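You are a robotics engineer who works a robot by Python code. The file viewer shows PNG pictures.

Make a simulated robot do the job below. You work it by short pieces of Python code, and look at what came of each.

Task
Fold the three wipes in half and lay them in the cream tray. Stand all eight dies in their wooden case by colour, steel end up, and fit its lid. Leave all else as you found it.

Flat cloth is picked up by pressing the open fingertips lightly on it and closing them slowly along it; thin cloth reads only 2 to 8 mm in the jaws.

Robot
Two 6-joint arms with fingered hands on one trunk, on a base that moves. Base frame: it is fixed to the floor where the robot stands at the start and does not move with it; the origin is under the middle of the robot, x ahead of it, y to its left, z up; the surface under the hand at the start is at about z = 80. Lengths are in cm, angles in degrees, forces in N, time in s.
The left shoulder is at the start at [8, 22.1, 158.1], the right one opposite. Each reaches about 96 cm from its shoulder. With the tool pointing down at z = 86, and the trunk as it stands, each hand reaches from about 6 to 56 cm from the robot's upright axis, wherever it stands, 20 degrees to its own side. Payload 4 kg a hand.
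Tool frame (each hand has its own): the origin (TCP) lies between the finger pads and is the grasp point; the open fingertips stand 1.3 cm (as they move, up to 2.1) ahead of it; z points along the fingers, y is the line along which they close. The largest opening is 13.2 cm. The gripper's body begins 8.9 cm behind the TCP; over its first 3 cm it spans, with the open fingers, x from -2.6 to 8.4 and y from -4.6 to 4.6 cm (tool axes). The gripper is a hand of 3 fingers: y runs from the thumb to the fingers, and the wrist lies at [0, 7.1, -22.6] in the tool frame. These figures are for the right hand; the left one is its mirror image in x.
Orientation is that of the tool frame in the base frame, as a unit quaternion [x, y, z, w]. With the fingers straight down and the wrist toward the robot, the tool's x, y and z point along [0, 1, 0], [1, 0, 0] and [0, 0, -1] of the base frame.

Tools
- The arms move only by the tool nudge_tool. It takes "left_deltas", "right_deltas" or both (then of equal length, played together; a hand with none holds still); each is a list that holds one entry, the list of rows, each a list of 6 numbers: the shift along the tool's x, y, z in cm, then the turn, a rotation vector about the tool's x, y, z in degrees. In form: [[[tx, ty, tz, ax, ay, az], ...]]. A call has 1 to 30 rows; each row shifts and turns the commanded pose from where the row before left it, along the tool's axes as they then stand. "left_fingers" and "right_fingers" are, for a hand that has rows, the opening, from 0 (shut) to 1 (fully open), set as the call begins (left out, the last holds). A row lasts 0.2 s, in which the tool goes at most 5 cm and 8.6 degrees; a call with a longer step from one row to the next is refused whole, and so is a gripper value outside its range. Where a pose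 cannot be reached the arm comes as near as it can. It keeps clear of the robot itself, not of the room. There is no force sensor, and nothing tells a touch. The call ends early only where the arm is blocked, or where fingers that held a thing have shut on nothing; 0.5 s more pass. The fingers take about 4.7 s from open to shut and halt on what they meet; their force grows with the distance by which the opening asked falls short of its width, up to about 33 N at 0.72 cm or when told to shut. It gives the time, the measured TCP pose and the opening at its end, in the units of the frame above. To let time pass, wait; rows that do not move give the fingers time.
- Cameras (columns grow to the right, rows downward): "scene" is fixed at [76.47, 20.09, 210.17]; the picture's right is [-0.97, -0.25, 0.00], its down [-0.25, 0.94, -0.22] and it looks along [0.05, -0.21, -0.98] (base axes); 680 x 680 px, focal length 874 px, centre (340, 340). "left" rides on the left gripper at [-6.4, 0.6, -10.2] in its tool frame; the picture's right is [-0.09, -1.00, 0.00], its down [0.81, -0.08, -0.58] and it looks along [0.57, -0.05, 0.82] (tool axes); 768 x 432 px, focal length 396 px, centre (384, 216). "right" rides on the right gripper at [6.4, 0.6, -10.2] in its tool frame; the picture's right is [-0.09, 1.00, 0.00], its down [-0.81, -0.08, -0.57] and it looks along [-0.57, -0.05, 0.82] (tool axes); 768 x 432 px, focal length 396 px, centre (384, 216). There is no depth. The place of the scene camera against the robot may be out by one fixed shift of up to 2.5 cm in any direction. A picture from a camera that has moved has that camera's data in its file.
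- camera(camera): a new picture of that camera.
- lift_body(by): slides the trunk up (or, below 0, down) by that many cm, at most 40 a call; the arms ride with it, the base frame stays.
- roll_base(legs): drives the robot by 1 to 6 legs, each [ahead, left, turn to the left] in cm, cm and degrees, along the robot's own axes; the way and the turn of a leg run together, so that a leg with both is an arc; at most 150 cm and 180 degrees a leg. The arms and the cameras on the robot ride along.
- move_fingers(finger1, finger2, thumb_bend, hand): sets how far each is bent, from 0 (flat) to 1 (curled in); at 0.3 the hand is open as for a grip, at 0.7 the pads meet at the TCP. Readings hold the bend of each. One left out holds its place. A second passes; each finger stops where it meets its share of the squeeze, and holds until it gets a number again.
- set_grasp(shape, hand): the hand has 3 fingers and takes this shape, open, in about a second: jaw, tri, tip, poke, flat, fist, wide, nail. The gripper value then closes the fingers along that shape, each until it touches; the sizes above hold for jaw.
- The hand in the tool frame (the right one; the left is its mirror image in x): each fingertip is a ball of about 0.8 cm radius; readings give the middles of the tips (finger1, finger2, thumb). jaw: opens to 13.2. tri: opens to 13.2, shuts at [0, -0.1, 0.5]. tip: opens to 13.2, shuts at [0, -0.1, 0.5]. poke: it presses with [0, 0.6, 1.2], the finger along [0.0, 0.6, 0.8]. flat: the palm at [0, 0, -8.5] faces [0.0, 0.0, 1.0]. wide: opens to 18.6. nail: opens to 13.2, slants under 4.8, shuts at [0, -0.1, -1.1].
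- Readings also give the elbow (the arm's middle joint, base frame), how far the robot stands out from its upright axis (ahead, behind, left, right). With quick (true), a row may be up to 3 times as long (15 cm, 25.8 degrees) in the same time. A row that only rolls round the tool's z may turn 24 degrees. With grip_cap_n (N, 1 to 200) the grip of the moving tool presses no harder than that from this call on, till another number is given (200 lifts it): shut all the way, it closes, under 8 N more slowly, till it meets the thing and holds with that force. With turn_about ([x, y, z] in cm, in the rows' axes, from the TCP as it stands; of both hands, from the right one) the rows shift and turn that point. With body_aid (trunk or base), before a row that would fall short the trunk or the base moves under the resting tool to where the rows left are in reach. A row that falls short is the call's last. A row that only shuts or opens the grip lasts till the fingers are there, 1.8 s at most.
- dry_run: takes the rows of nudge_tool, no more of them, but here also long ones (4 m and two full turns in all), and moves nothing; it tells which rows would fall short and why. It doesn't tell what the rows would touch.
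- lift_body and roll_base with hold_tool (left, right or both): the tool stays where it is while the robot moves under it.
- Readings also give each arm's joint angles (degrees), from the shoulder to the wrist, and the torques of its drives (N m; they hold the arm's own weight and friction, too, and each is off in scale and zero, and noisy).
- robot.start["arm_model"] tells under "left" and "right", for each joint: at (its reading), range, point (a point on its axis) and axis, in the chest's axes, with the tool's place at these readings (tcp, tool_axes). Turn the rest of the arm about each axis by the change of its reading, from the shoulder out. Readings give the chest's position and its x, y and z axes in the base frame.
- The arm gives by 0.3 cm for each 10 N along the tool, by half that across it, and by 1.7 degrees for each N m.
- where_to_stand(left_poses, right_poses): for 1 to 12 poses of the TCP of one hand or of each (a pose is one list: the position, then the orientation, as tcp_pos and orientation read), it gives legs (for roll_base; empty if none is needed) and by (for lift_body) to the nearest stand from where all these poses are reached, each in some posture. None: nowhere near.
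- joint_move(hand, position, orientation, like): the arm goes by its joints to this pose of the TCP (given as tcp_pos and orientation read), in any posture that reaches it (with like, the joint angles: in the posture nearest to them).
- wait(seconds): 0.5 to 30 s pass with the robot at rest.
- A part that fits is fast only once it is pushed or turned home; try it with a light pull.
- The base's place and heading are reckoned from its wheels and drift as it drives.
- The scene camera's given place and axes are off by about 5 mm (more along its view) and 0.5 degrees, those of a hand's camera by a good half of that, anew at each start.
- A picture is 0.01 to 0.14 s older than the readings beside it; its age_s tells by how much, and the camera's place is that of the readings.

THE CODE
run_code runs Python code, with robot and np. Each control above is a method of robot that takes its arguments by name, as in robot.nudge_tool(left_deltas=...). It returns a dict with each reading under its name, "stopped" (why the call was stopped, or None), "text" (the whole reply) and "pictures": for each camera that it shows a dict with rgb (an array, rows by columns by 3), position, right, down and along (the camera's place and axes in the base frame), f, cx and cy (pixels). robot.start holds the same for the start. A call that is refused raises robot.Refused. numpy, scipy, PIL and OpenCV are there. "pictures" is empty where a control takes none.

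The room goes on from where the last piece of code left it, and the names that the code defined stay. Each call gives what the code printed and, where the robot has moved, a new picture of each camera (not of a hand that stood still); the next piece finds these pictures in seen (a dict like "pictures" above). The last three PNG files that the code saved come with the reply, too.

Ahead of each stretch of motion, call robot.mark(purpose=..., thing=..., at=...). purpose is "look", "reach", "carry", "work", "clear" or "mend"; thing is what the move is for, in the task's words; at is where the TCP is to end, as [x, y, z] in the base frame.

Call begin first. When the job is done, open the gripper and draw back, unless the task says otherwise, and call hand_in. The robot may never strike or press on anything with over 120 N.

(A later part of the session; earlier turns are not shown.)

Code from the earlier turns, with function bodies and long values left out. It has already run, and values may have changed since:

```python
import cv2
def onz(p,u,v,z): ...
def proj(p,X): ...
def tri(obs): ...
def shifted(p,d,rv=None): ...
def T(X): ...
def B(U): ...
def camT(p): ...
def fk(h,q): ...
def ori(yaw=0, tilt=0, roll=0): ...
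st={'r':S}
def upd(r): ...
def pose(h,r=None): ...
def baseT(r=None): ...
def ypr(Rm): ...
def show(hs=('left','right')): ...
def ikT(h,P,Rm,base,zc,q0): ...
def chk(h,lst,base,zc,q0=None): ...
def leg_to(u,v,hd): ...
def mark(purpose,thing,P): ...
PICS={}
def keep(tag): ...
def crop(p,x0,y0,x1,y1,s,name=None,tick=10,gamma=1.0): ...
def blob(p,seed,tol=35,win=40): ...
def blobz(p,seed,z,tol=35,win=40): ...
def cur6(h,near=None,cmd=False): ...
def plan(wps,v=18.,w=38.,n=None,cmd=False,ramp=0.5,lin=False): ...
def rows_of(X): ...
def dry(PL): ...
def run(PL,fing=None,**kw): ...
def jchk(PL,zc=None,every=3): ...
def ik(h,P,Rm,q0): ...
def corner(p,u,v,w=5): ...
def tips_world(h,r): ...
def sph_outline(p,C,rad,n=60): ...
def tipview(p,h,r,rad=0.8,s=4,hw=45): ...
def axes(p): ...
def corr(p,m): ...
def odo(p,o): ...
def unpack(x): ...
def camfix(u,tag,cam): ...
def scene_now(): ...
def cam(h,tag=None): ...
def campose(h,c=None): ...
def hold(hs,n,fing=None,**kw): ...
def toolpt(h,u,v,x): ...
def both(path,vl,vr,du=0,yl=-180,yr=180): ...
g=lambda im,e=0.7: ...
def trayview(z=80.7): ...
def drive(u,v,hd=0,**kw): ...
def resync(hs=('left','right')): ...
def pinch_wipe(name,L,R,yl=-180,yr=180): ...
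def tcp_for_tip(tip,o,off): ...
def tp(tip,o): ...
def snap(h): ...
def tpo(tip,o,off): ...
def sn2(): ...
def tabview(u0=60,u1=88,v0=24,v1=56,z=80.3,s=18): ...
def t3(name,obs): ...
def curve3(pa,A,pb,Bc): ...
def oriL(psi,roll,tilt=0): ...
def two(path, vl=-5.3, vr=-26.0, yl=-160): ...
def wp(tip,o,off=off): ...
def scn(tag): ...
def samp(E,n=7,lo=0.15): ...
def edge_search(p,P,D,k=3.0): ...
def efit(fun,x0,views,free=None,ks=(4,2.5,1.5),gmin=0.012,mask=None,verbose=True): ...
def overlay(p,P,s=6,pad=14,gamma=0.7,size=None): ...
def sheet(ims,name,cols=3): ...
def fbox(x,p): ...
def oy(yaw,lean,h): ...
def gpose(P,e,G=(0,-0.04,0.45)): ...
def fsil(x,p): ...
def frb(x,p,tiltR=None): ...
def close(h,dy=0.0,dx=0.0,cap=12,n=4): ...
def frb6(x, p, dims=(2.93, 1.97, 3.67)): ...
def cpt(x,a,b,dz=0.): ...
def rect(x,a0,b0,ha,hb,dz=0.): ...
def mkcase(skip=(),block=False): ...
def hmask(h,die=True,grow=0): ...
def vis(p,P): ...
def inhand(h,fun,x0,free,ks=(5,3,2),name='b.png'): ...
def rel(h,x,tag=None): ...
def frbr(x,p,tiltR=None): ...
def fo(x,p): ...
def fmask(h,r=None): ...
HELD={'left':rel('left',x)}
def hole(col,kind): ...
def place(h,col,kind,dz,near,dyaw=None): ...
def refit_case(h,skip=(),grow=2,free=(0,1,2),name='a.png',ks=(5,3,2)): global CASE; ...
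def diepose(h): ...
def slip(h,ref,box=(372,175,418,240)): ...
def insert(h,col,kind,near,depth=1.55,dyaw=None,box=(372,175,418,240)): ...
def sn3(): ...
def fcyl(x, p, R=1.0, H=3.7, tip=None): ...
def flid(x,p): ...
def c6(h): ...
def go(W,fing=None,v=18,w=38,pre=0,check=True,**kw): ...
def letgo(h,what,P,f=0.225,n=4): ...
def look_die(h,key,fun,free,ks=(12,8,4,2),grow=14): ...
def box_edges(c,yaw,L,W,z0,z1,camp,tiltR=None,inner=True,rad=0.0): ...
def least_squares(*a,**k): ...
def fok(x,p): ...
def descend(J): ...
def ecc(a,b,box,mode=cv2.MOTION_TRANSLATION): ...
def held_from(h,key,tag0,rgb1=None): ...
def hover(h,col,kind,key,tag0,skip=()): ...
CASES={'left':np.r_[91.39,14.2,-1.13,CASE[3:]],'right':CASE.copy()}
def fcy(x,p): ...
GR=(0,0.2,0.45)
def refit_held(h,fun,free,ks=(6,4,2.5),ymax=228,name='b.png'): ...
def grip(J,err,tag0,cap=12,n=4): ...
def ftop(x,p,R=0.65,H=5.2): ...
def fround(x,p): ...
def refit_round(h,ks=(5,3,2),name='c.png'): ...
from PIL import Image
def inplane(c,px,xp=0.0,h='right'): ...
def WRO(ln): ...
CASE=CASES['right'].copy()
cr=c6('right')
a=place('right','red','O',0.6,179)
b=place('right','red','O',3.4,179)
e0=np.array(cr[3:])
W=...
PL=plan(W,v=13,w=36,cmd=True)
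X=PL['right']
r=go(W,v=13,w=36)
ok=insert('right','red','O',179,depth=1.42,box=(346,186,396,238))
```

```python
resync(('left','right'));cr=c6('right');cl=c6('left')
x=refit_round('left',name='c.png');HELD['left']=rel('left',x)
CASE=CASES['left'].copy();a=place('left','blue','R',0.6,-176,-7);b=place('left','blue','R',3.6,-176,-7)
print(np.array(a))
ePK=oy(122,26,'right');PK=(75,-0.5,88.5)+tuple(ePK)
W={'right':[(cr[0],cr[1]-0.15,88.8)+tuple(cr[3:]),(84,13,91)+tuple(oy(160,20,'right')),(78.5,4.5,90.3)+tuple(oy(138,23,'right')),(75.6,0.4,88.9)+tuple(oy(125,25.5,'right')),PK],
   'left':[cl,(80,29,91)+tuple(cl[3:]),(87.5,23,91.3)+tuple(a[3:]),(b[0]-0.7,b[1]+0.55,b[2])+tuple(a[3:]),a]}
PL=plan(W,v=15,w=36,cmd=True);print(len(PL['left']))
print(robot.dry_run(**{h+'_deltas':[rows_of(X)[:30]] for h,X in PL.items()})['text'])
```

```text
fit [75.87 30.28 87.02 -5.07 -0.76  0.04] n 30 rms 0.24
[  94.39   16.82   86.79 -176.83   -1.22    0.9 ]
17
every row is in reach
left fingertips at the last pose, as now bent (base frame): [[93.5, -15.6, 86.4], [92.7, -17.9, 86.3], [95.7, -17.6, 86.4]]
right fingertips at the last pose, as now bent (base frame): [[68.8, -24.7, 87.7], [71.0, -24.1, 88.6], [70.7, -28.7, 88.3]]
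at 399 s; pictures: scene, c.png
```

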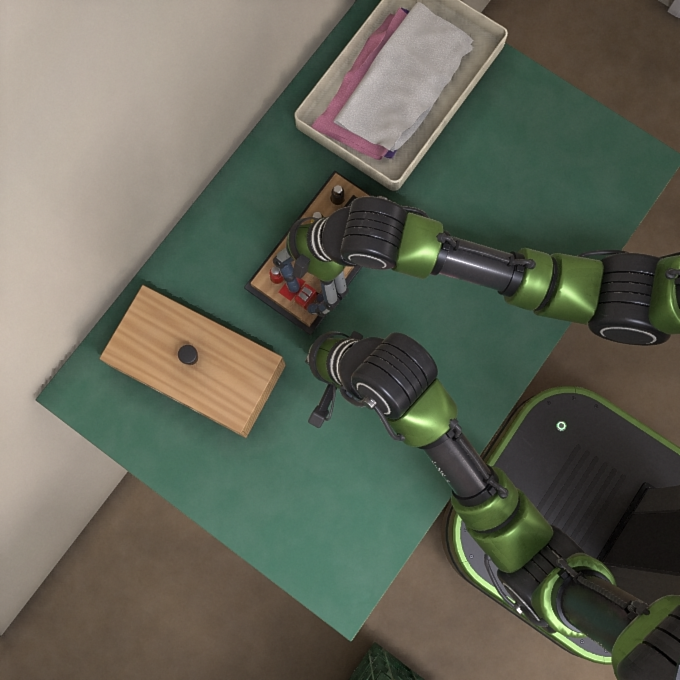

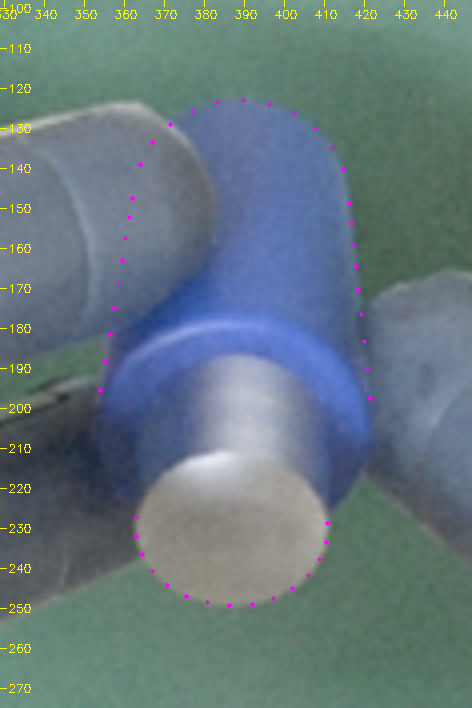

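```python
mark('clear','red oblong die',W['right'][0][:3])
r=go({'right':[W['right'][0]]},v=12,w=36)
if r and not r['stopped']:
    mark('carry','blue round die',a[:3])
    r=go({h:l[1:] for h,l in W.items()},fing={'right':1.0,'left':None},v=15,w=36)
    if r:
        print(r['stopped']);snap('left');snap('right');keep('p101');resync(('left','right'))
        hover('left','blue','R','blueR',None,skip=('yellowO','blackO','blueO','redO','blackR','redR','yellowR'))
        x=refit_round('left');print(x[:2]-hole('blue','R')[:2],st['r']['right_gripper_width'])
```

```text
None
fit [91.41 14.19 -1.15 82.57  5.2   2.8   5.5  10.98] n 53 rms 0.32
since closing: None
die [94.26 16.69 83.22 -7.14 -0.12 -0.18] hole [94.26 16.73 82.57] err [-0.   -0.04]
fit [94.25 16.75 83.22 -7.14  1.01 -0.67] n 31 rms 0.28
[-0.01  0.02] 13.15
at 404 s; pictures: scene, right, left, a.png, b.png, c.png
```

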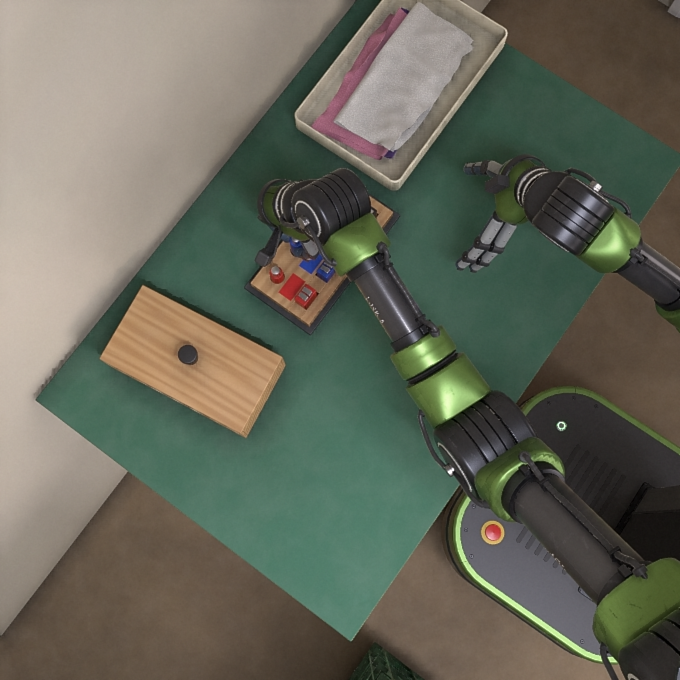

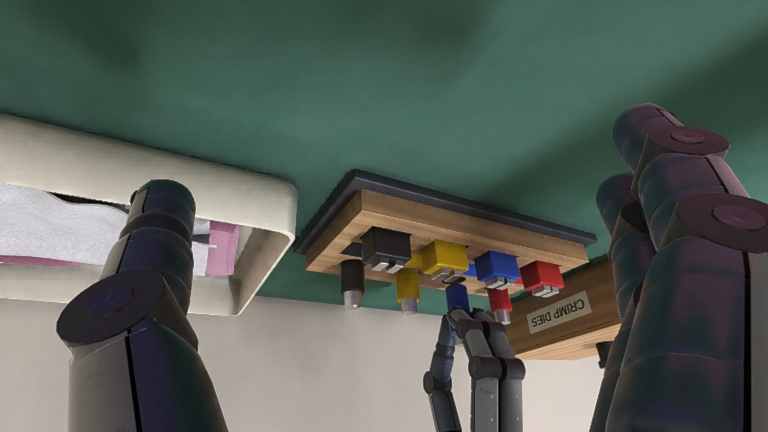

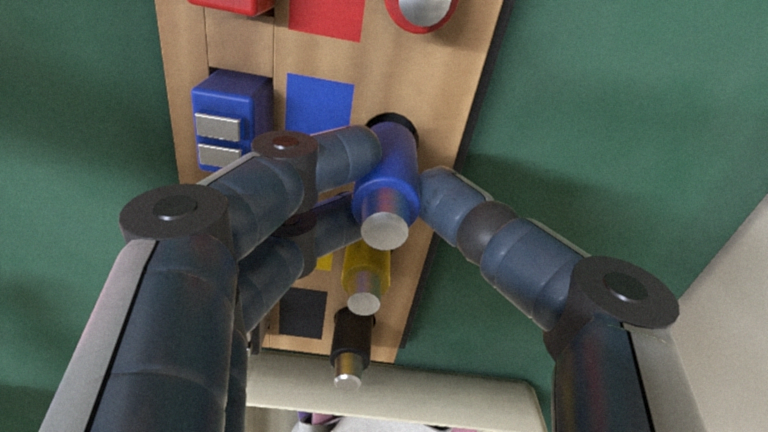

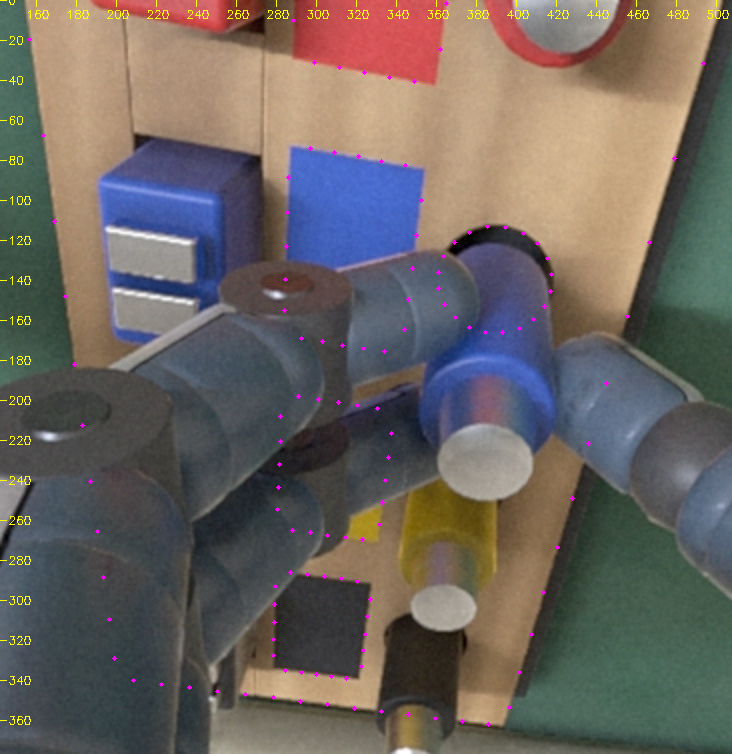

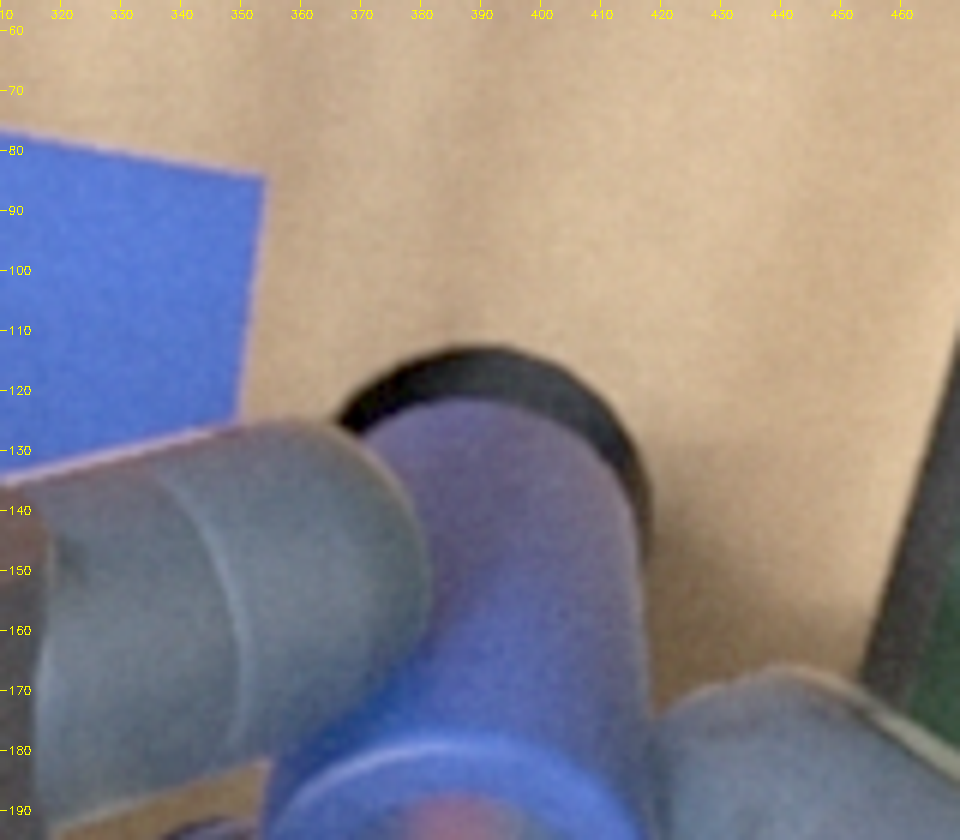

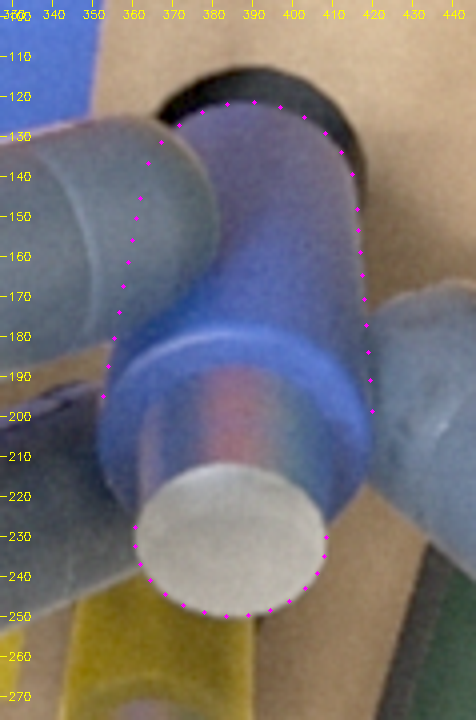

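```python
HELD['left']=rel('left',x);CASES['left']=CASE.copy()
ok=insert('left','blue','R',-176,depth=1.55,dyaw=-7,box=(347,176,415,248));print(ok)
if ok:
    letgo('left','blue round die',c6('left')[:3],f=0.215,n=5);snap('left');snap('right');keep('p102');print(st['r']['left_gripper_width'])
    crop(cam('right'),280,150,620,380,3,'a.png',20,0.8)
```

```text
stopped None slip (0, 0, 0.97) die [94.24 16.72 81.05 -7.14 -0.02  0.11] hole [94.26 16.73 82.57]
True
2.78
at 408 s; pictures: scene, left, a.png
```

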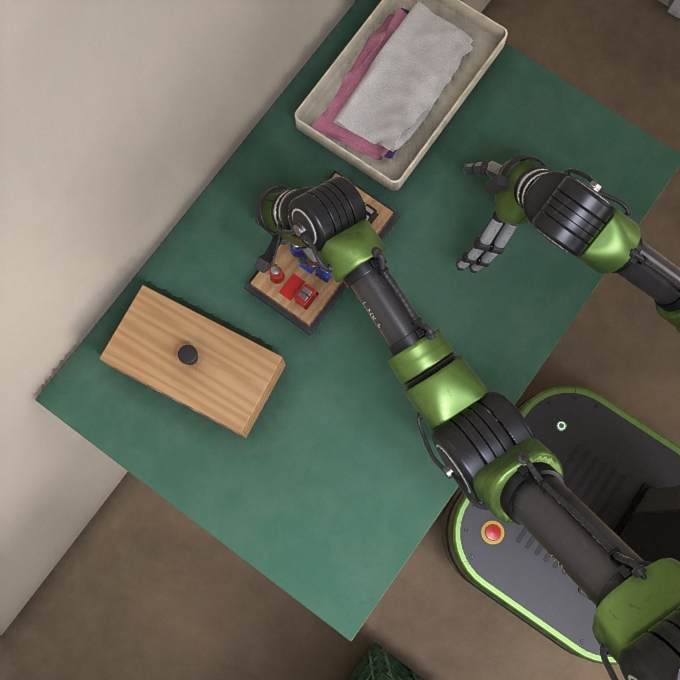

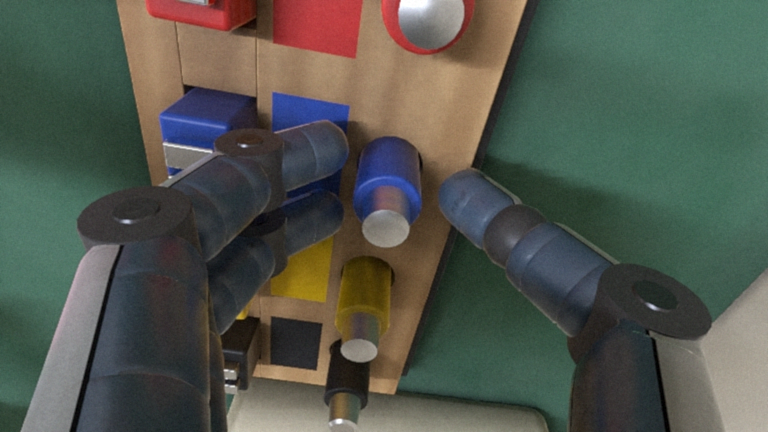

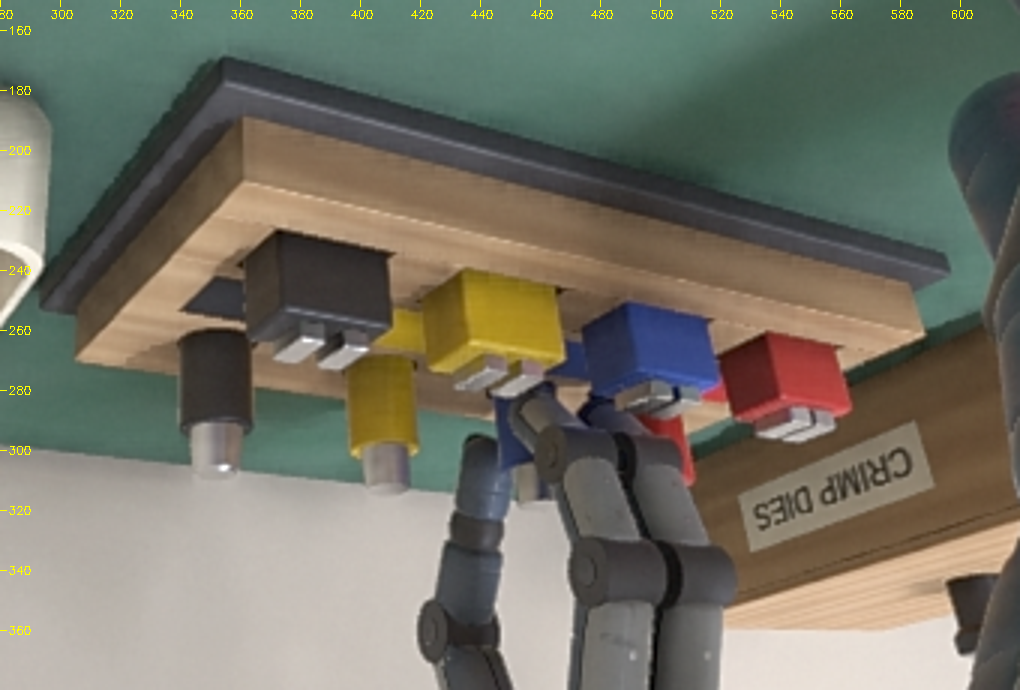

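```python
LID=np.array([96.5,39.7,7,24,12.5,80.12,86.8])
cands=[(t,h) for t in PICS for h in ('left','right') if h in PICS[t] and t[0]=='p' and t[1:].isdigit() and int(t[1:])>=70]
ims=[];good=[]
seenpos=[]
for t,h in cands:
    c=cam(h,t)
    if any(np.linalg.norm(c['position']-q)<0.5 for q in seenpos):continue
    P,_=flid(LID,c);dz=(P-c['position'])@c['along'];y=proj(c,P);ins=(dz>2)&(y[:,0]>0)&(y[:,0]<768)&(y[:,1]>0)&(y[:,1]<432)
    if ins.sum()>20:
        seenpos.append(c['position']);good.append((t,h));im=c['rgb'].copy()
        for q in y[ins]:cv2.circle(im,(int(q[0]),int(q[1])),2,(255,0,255),-1)
        cv2.putText(im,t+' '+h,(10,25),0,0.8,(255,255,0),2);ims.append(im)
print(good)
while len(ims)%2:ims.append(np.zeros_like(ims[0]))
rows=[np.hstack(ims[i:i+2]) for i in range(0,len(ims),2)]
k=int(np.ceil(len(rows)/3))
for j,nm in enumerate('abc'):
    if rows[j*k:(j+1)*k]:Image.fromarray(np.vstack(rows[j*k:(j+1)*k])).save(nm+'.png')
```

```text
[('p77', 'left'), ('p78', 'left'), ('p80', 'right'), ('p81', 'right'), ('p84', 'left'), ('p85', 'left'), ('p89', 'right'), ('p91', 'right'), ('p92', 'right'), ('p94', 'left'), ('p94', 'right'), ('p99', 'right'), ('p100', 'right'), ('p101', 'right')]
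at 408 s; pictures: a.png, b.png, c.png
```

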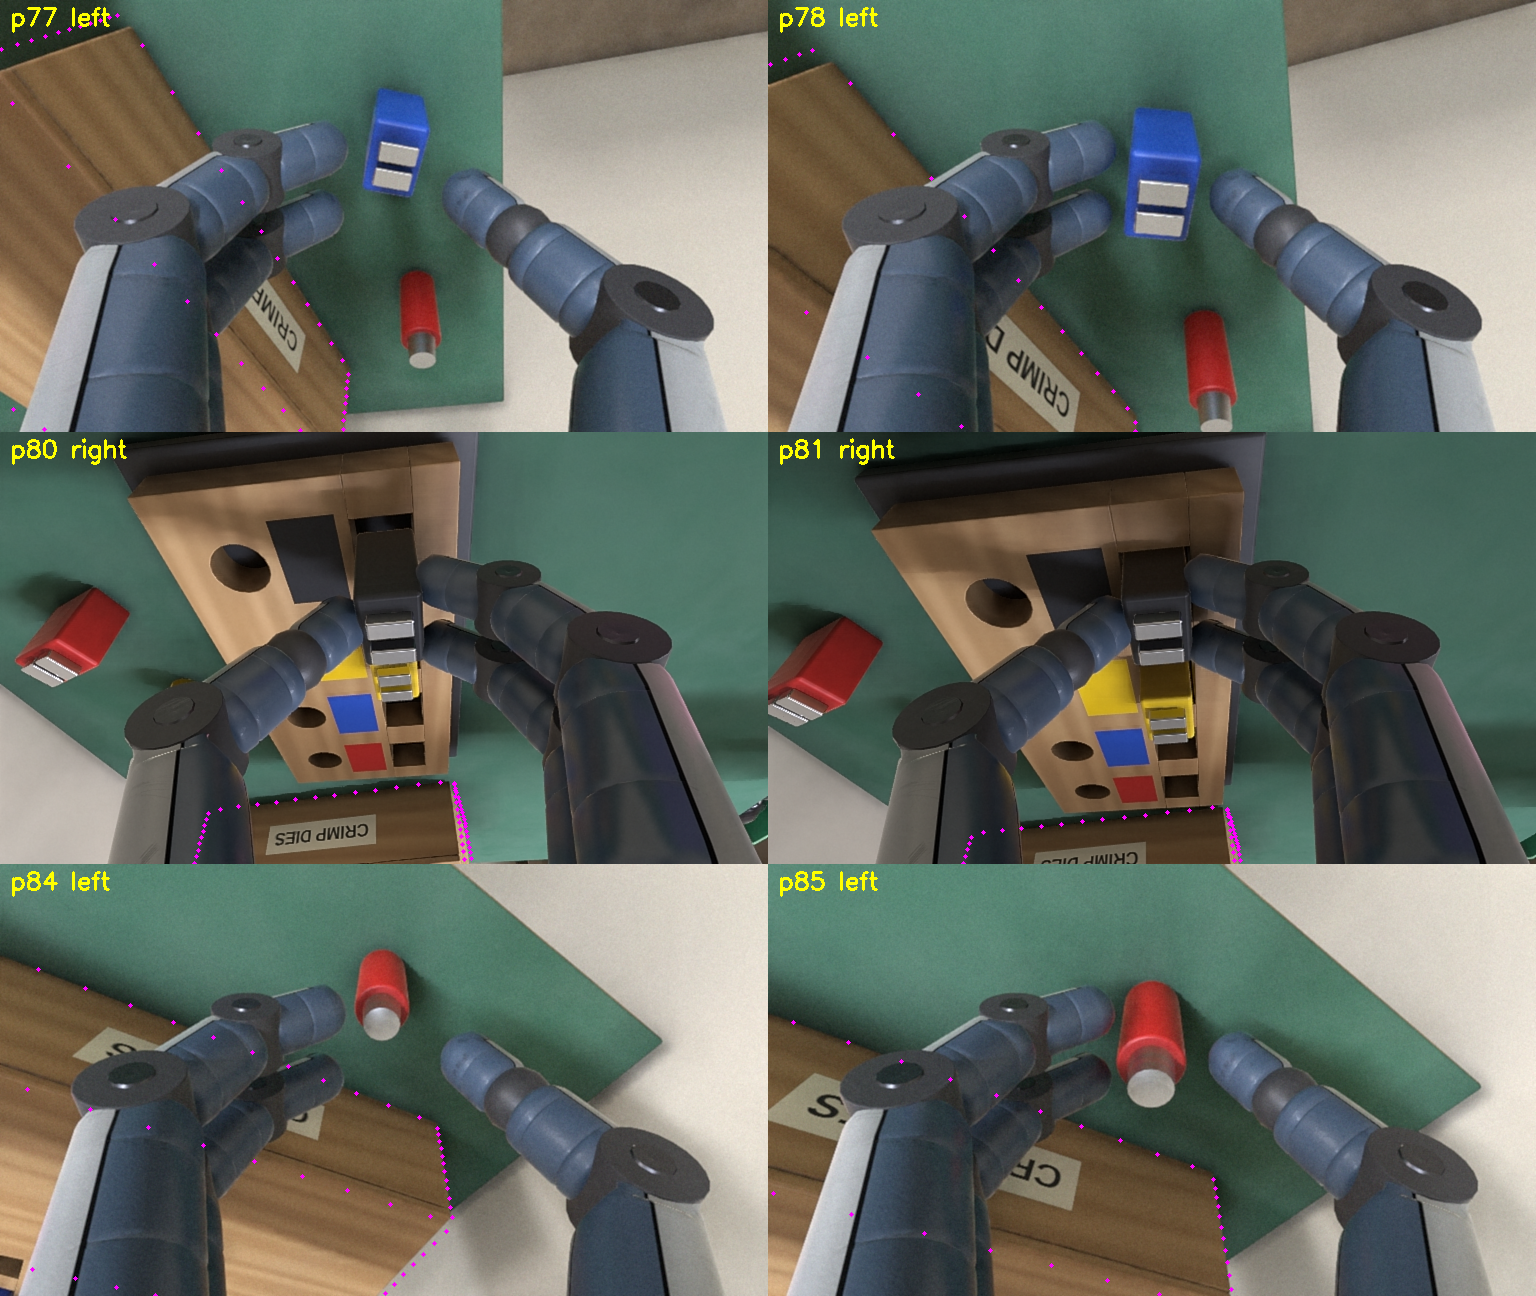

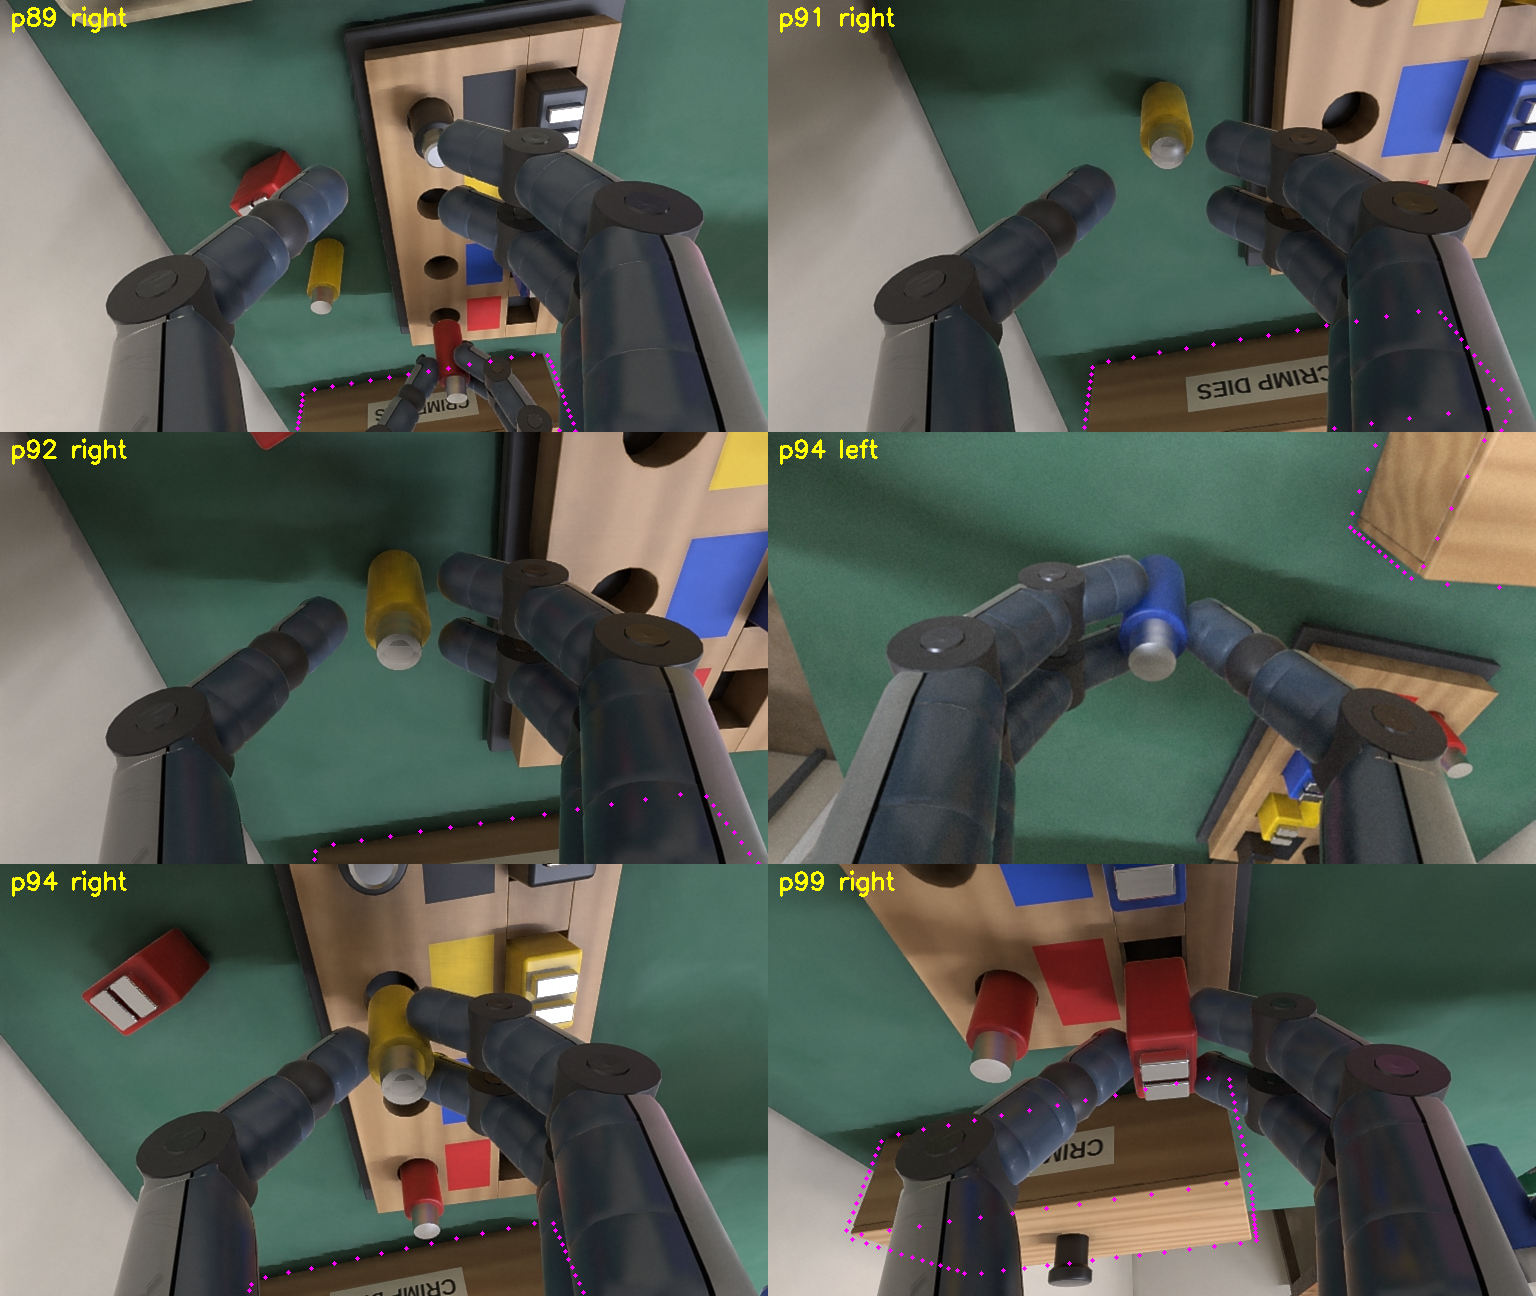

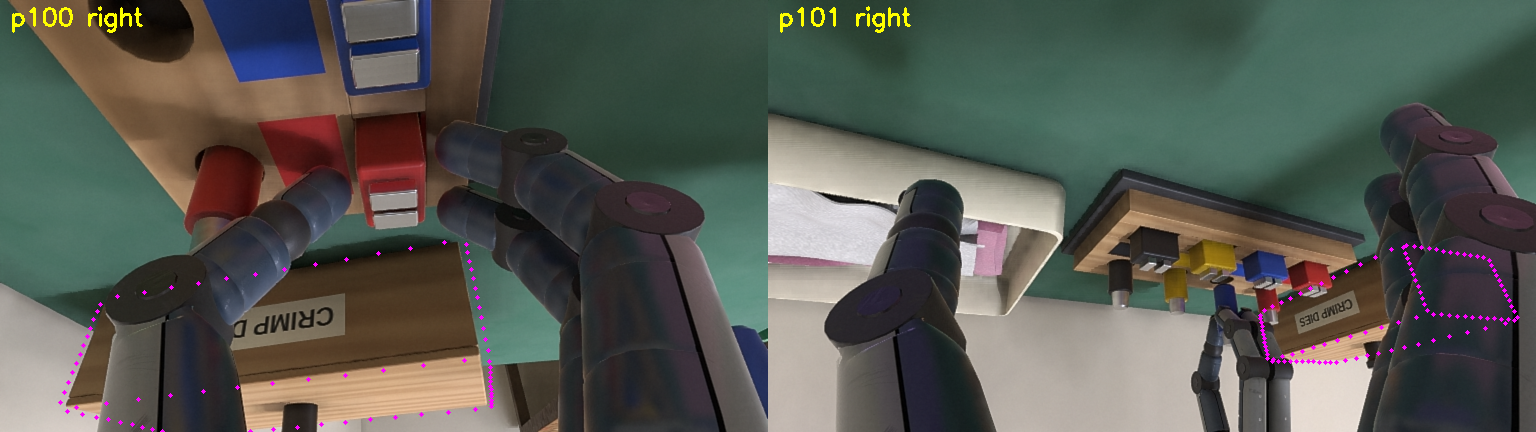

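```python
def mkc(h,t):
    c=dict(cam(h,t));c['h']=h;c['t']=t;return c
vs=[mkc(h,t) for t,h in good if t not in ('p81','p92','p101','p89')]
HM={h:hmask(h,True,16) for h in ('left','right')}
def mk(c,y):
    ins=(y[:,0]>3)&(y[:,0]<764)&(y[:,1]>3)&(y[:,1]<428)
    return HM[c['h']](c,y)*ins
def flid2(x,p): return samp(box_edges(x[:2],x[2],x[3],x[4],x[5],x[6],p['position']),20,0.03)
LID=np.array([96.6,39.7,7,23.5,12.5,80.12,86.7])
LID=efit(flid2,LID,vs,free=[0,1,2,3,4,6],ks=(8,5,3,2),mask=mk)
for h in ('left','right'):efit(flid2,LID,[c for c in vs if c['h']==h],free=[0,1,2,6],ks=(3,2),mask=mk)
ims=[]
for c in vs:
    im=c['rgb'].copy();P,_=flid2(LID,c);y=proj(c,P);dz=(P-c['position'])@c['along']
    for q in y[(dz>2)&(mk(c,y)>0)]:cv2.circle(im,(int(round(q[0])),int(round(q[1]))),1,(255,0,255),-1)
    ims.append(im)
rows=[np.hstack(ims[i:i+2]) for i in range(0,len(ims)-1,2)]
Image.fromarray(np.vstack(rows[:2])).save('a.png');Image.fromarray(np.vstack(rows[2:])).save('b.png')
crop(cam('right','p99'),265,355,345,432,10,'c.png',5,0.6)
```

```text
fit [96.59 39.83  7.54 23.53 12.44 80.12 86.59] n 372 rms 0.48
fit [96.63 39.8   7.48 23.53 12.44 80.12 86.51] n 162 rms 0.47
fit [96.59 39.84  7.55 23.53 12.44 80.12 86.6 ] n 207 rms 0.35
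at 408 s; pictures: a.png, b.png, c.png
```

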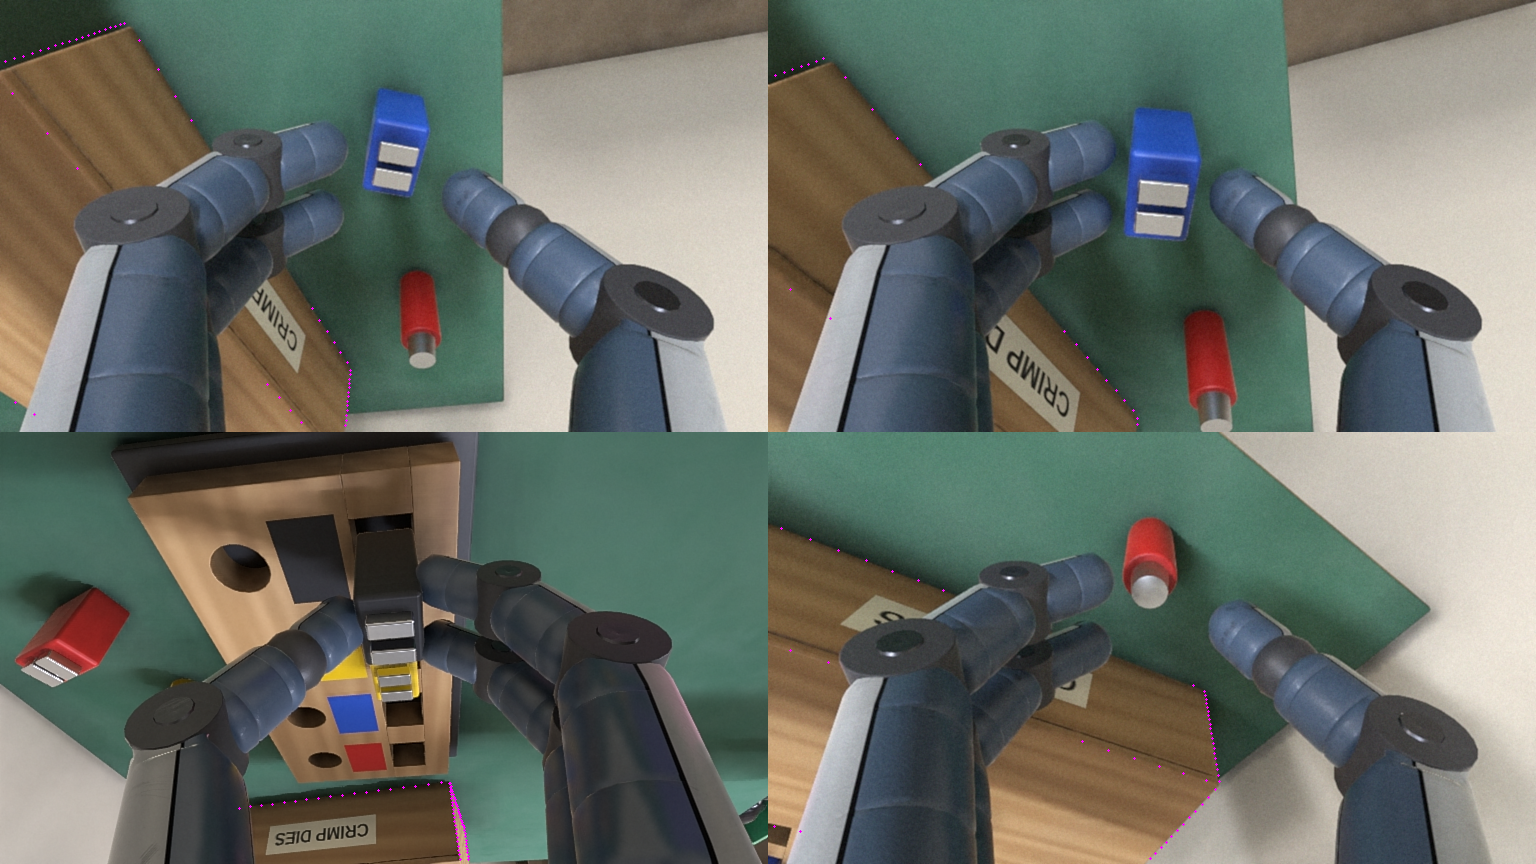

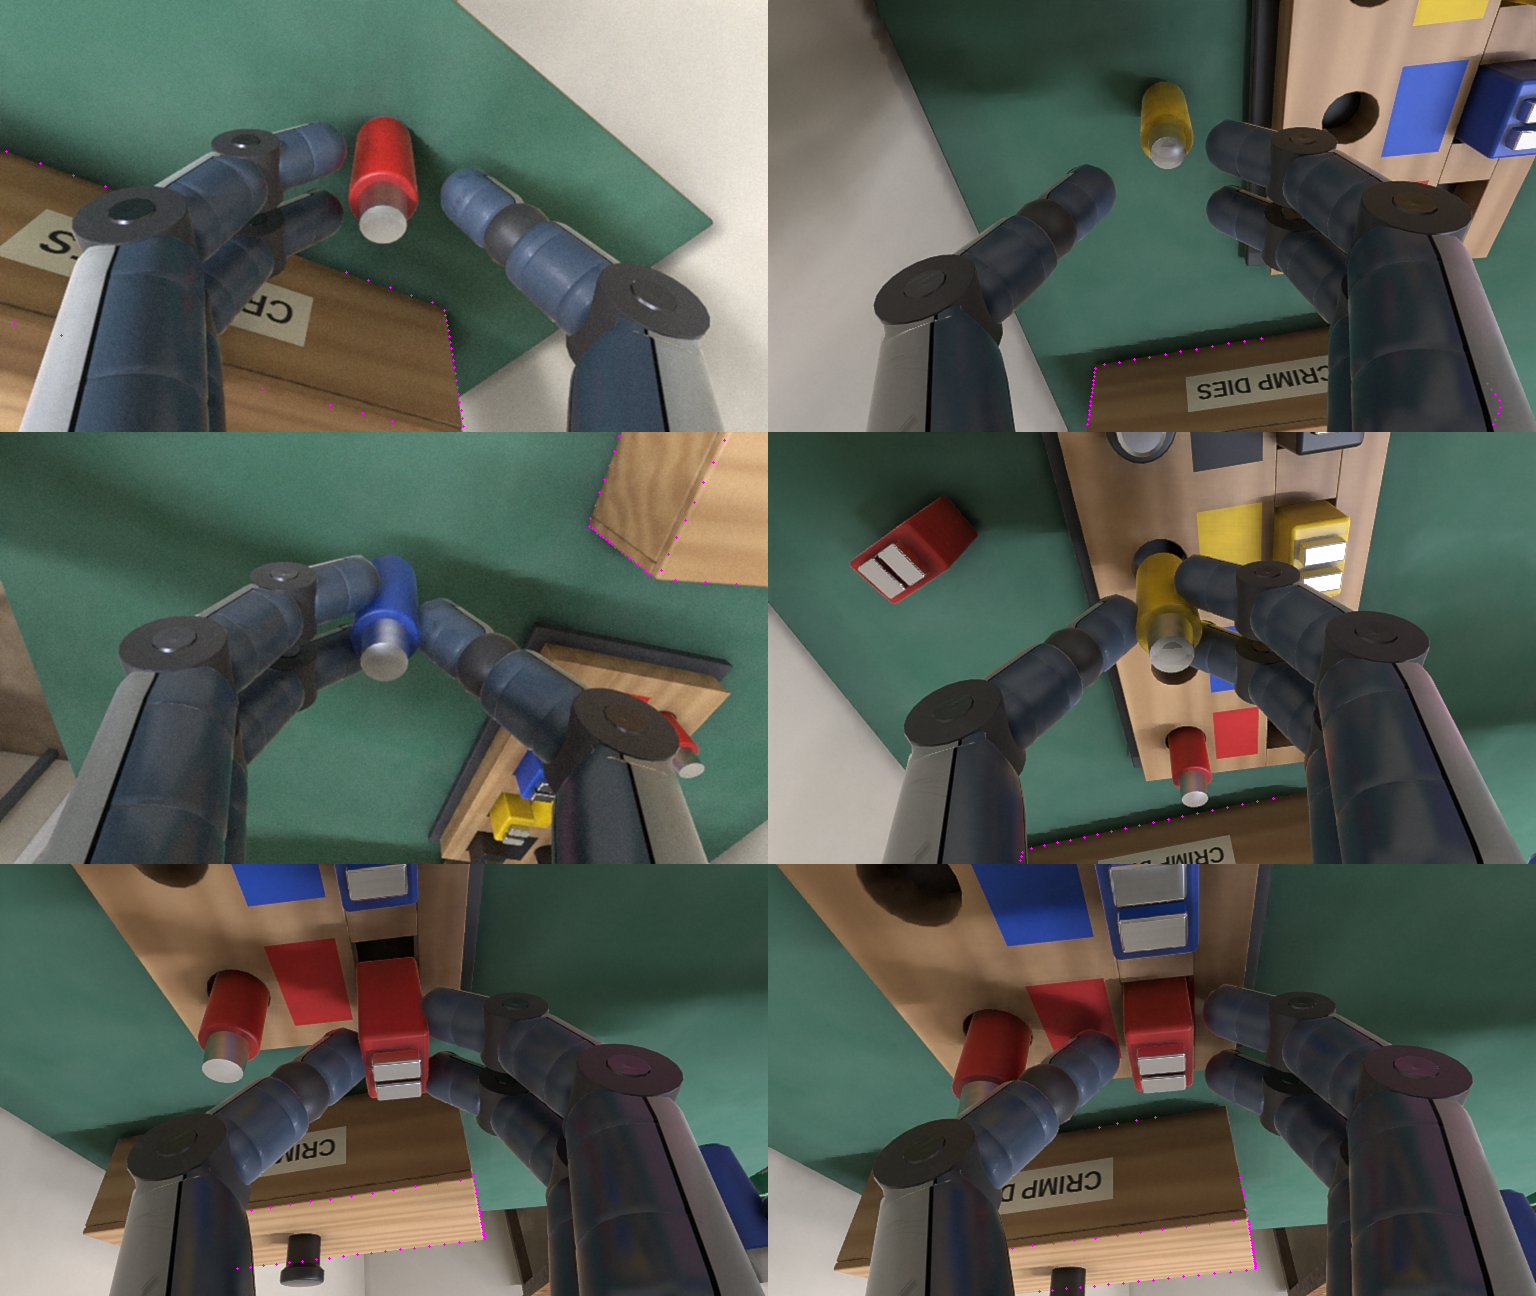

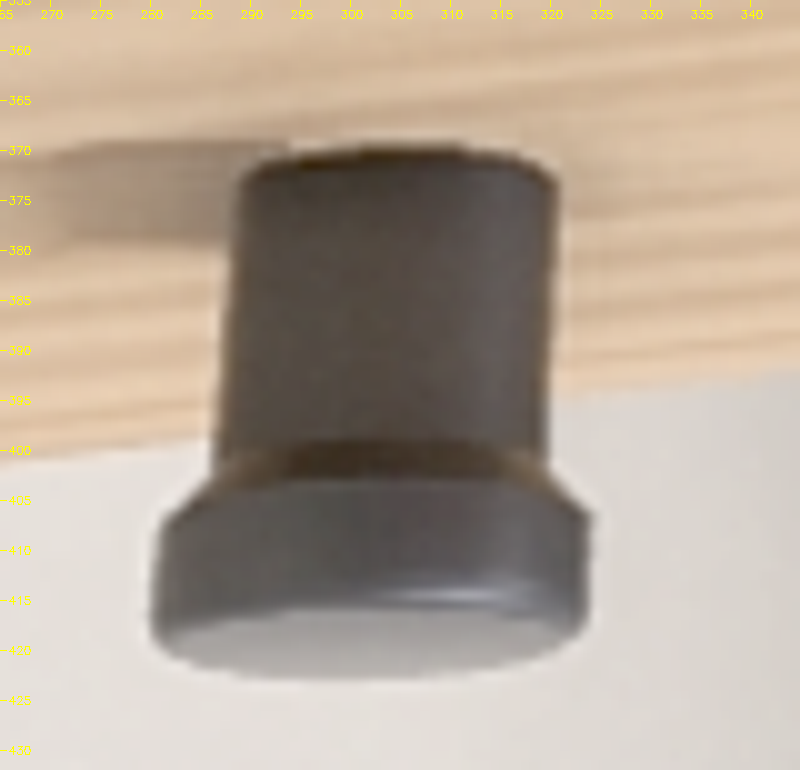

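```python
c=cam('right','p99');K=np.array([LID[0],LID[1],0.])
n=K-c['position'];n[2]=0;n/=np.linalg.norm(n);t=np.cross([0,0,1],n)
def onpl(c,px,P0,n):
    d=np.array(c['along'])+np.array(c['right'])*(px[0]-c['cx'])/c['f']+np.array(c['down'])*(px[1]-c['cy'])/c['f'];s=((P0-c['position'])@n)/(d@n);return c['position']+s*d
for nm,a_,b_ in [('stem foot',(288.8,374),(320.8,373.5)),('stem top',(286.3,402),(319.7,401)),('head low',(281,407.5),(324,406.5)),('head top',(280.2,418.5),(323.8,417))]:
    A=onpl(c,np.array(a_)-0.5,K,n);B_=onpl(c,np.array(b_)-0.5,K,n);print(nm,'dia %.2f'%np.linalg.norm(A-B_),'mid',(A+B_)/2)
crop(cam('left','p94'),570,0,768,170,5,'a.png',10,0.8)
s=sn3();print(onz(s,187,354,90.4))
crop(s,90,270,300,450,5,'b.png',20,0.8)
```

```text
stem foot dia 2.13 mid [96.64 39.82 86.6 ]
stem top dia 2.14 mid [96.64 39.82 88.35]
head low dia 2.73 mid [96.64 39.82 88.68]
head top dia 2.73 mid [96.63 39.82 89.31]
[96.14 39.86 90.4 ]
at 408 s; pictures: a.png, b.png
```

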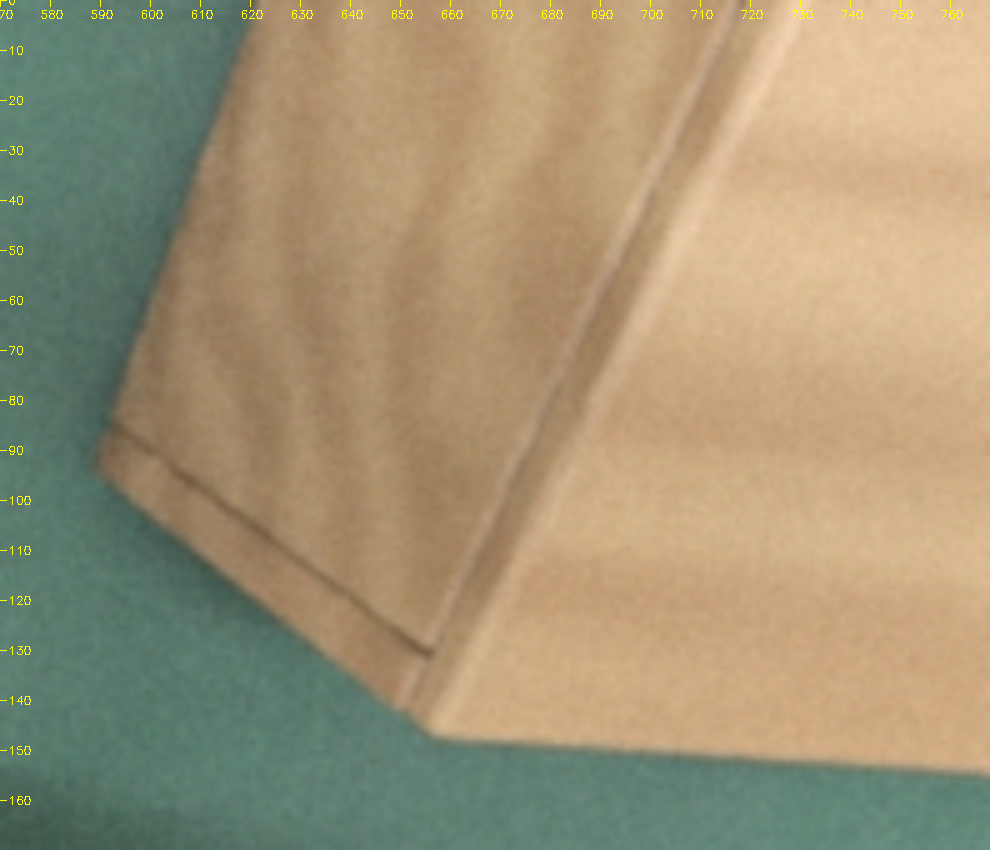

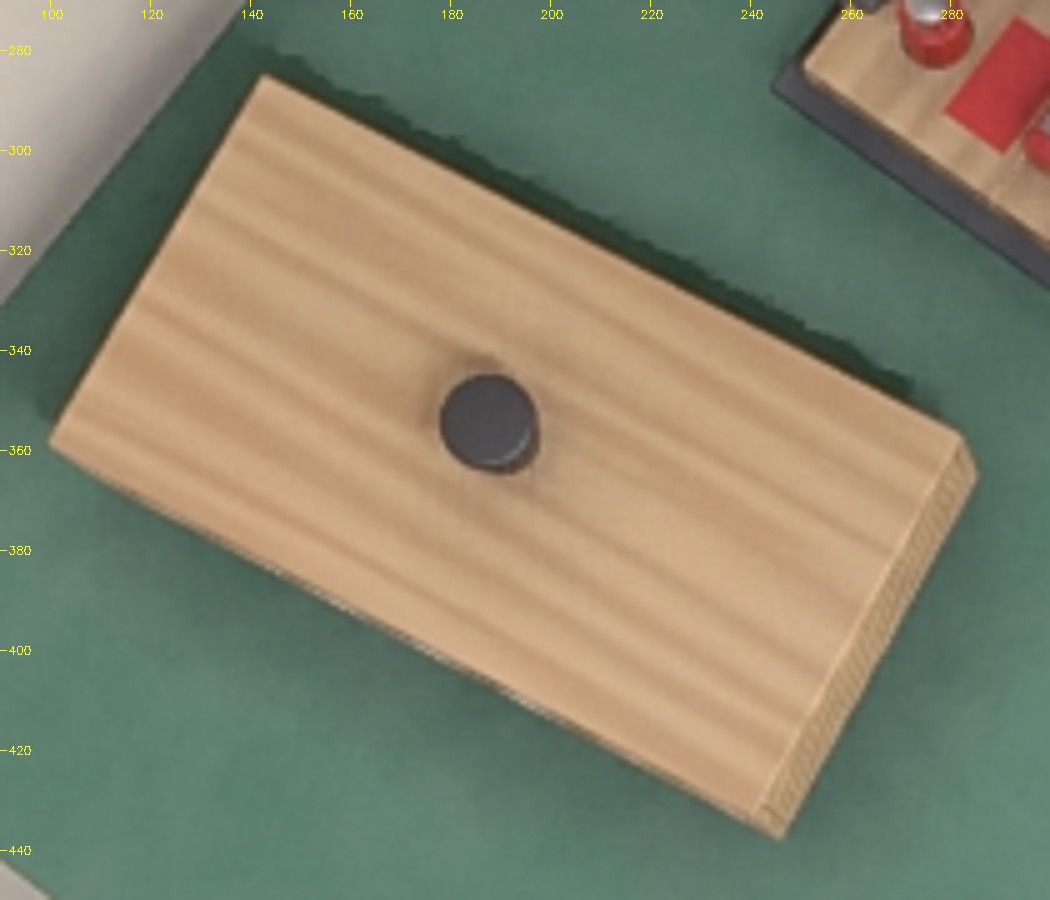

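```python
LID=np.array([96.63,39.81,7.5,23.52,12.46,80.12,86.57]);resync(('left',));cl=c6('left')
eK=(-82.5,0,0);preK=gpose((LID[0],LID[1],91.2),eK,GR);grK=gpose((LID[0],LID[1],87.58),eK,GR)
W={'left':[(cl[0],cl[1],87.3)+tuple(cl[3:]),(94.6,19.0,90.0,-168,0,0),(95.5,28.5,92.8,-128,0,0),(96.4,38.3,93.0,-88,0,0),preK]}
PL=plan({'left':W['left']+[grK]},v=16,w=38,cmd=True);print(len(PL['left']));print(np.round(PL['left'],1))
print(robot.dry_run(left_deltas=[rows_of(PL['left'])[:30]])['text'])
try: print(jchk(PL))
except Exception as e: print(e)
```

```text
19
[[  94.4   16.8   84.7 -177.    -1.8   -0.2]
 [  94.4   16.8   85.3 -177.    -1.8   -0.2]
 [  94.4   16.8   87.1 -177.    -1.8   -0.2]
 [  94.5   18.    89.3 -171.9   -0.5   -0.1]
 [  94.7   19.8   90.4 -164.8    0.     0. ]
 [  94.8   21.5   91.2 -157.6    0.     0. ]
 [  95.    23.2   91.8 -150.4    0.     0. ]
 [  95.2   24.9   92.3 -143.3    0.     0. ]
 [  95.3   26.6   92.6 -136.1    0.     0. ]
 [  95.5   28.3   92.8 -128.9    0.     0. ]
 [  95.6   30.    92.9 -121.7    0.     0. ]
 [  95.8   31.7   92.9 -114.5    0.     0. ]
 [  95.9   33.3   92.9 -107.4    0.     0. ]
 [  96.1   35.1   93.  -100.2    0.     0. ]
 [  96.3   36.9   93.   -93.     0.     0. ]
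 [  96.5   39.    92.8  -85.8    0.     0. ]
 [  96.6   40.    90.4  -82.5    0.     0. ]
 [  96.6   40.    88.6  -82.5    0.     0. ]
 [  96.6   40.    88.   -82.5    0.     0. ]]
every row is in reach
left fingertips at the last pose, as now bent (base frame): [[102.8, 2.0, 87.4], [105.2, 1.3, 87.4], [105.0, 6.1, 87.6]]
left max err 0.00 min [ -22.   37.    0.   44.  -41. -106. -153.] max [ -5.  49.   0.  71. -16. -64. -82.] step [2. 2. 0. 5. 4. 4. 5.]
None
at 408 s; pictures: scene
```

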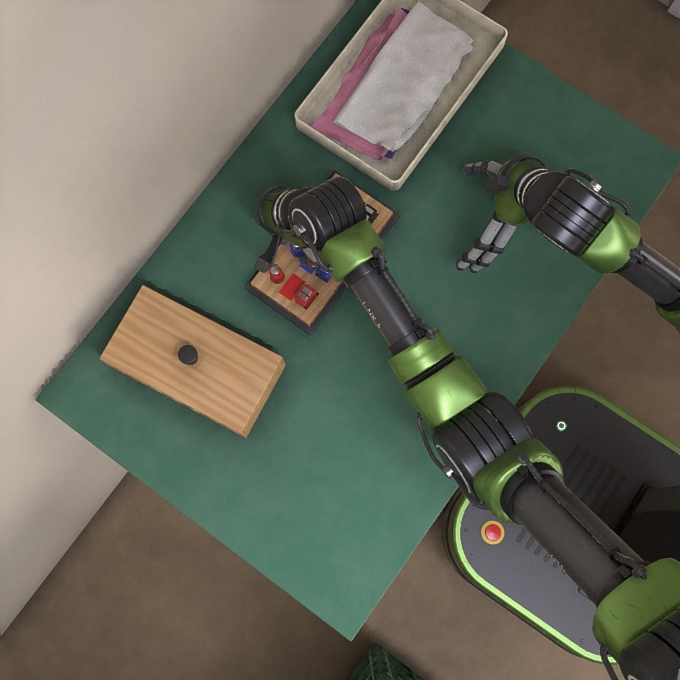

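```python
mark('reach','lid',grK[:3])
r=go(W,fing=0.29,v=16,w=38)
print(r['stopped']);snap('left');snap('right');keep('p103');resync(('left',));print(c6('left'),st['r']['left_gripper_width'])
crop(cam('right'),280,150,620,380,3,'a.png',20,0.8)
s=sn3();crop(s,235,160,415,345,5,'b.png',20,0.8)
```

```text
None
(np.float64(96.62388380537993), np.float64(40.04689881223985), np.float64(91.62239901392331), np.float64(-82.5133963528957), np.float64(-0.1457978300801677), np.float64(-0.06789944259597934)) 3.86
at 411 s; pictures: scene, left, a.png, b.png
```

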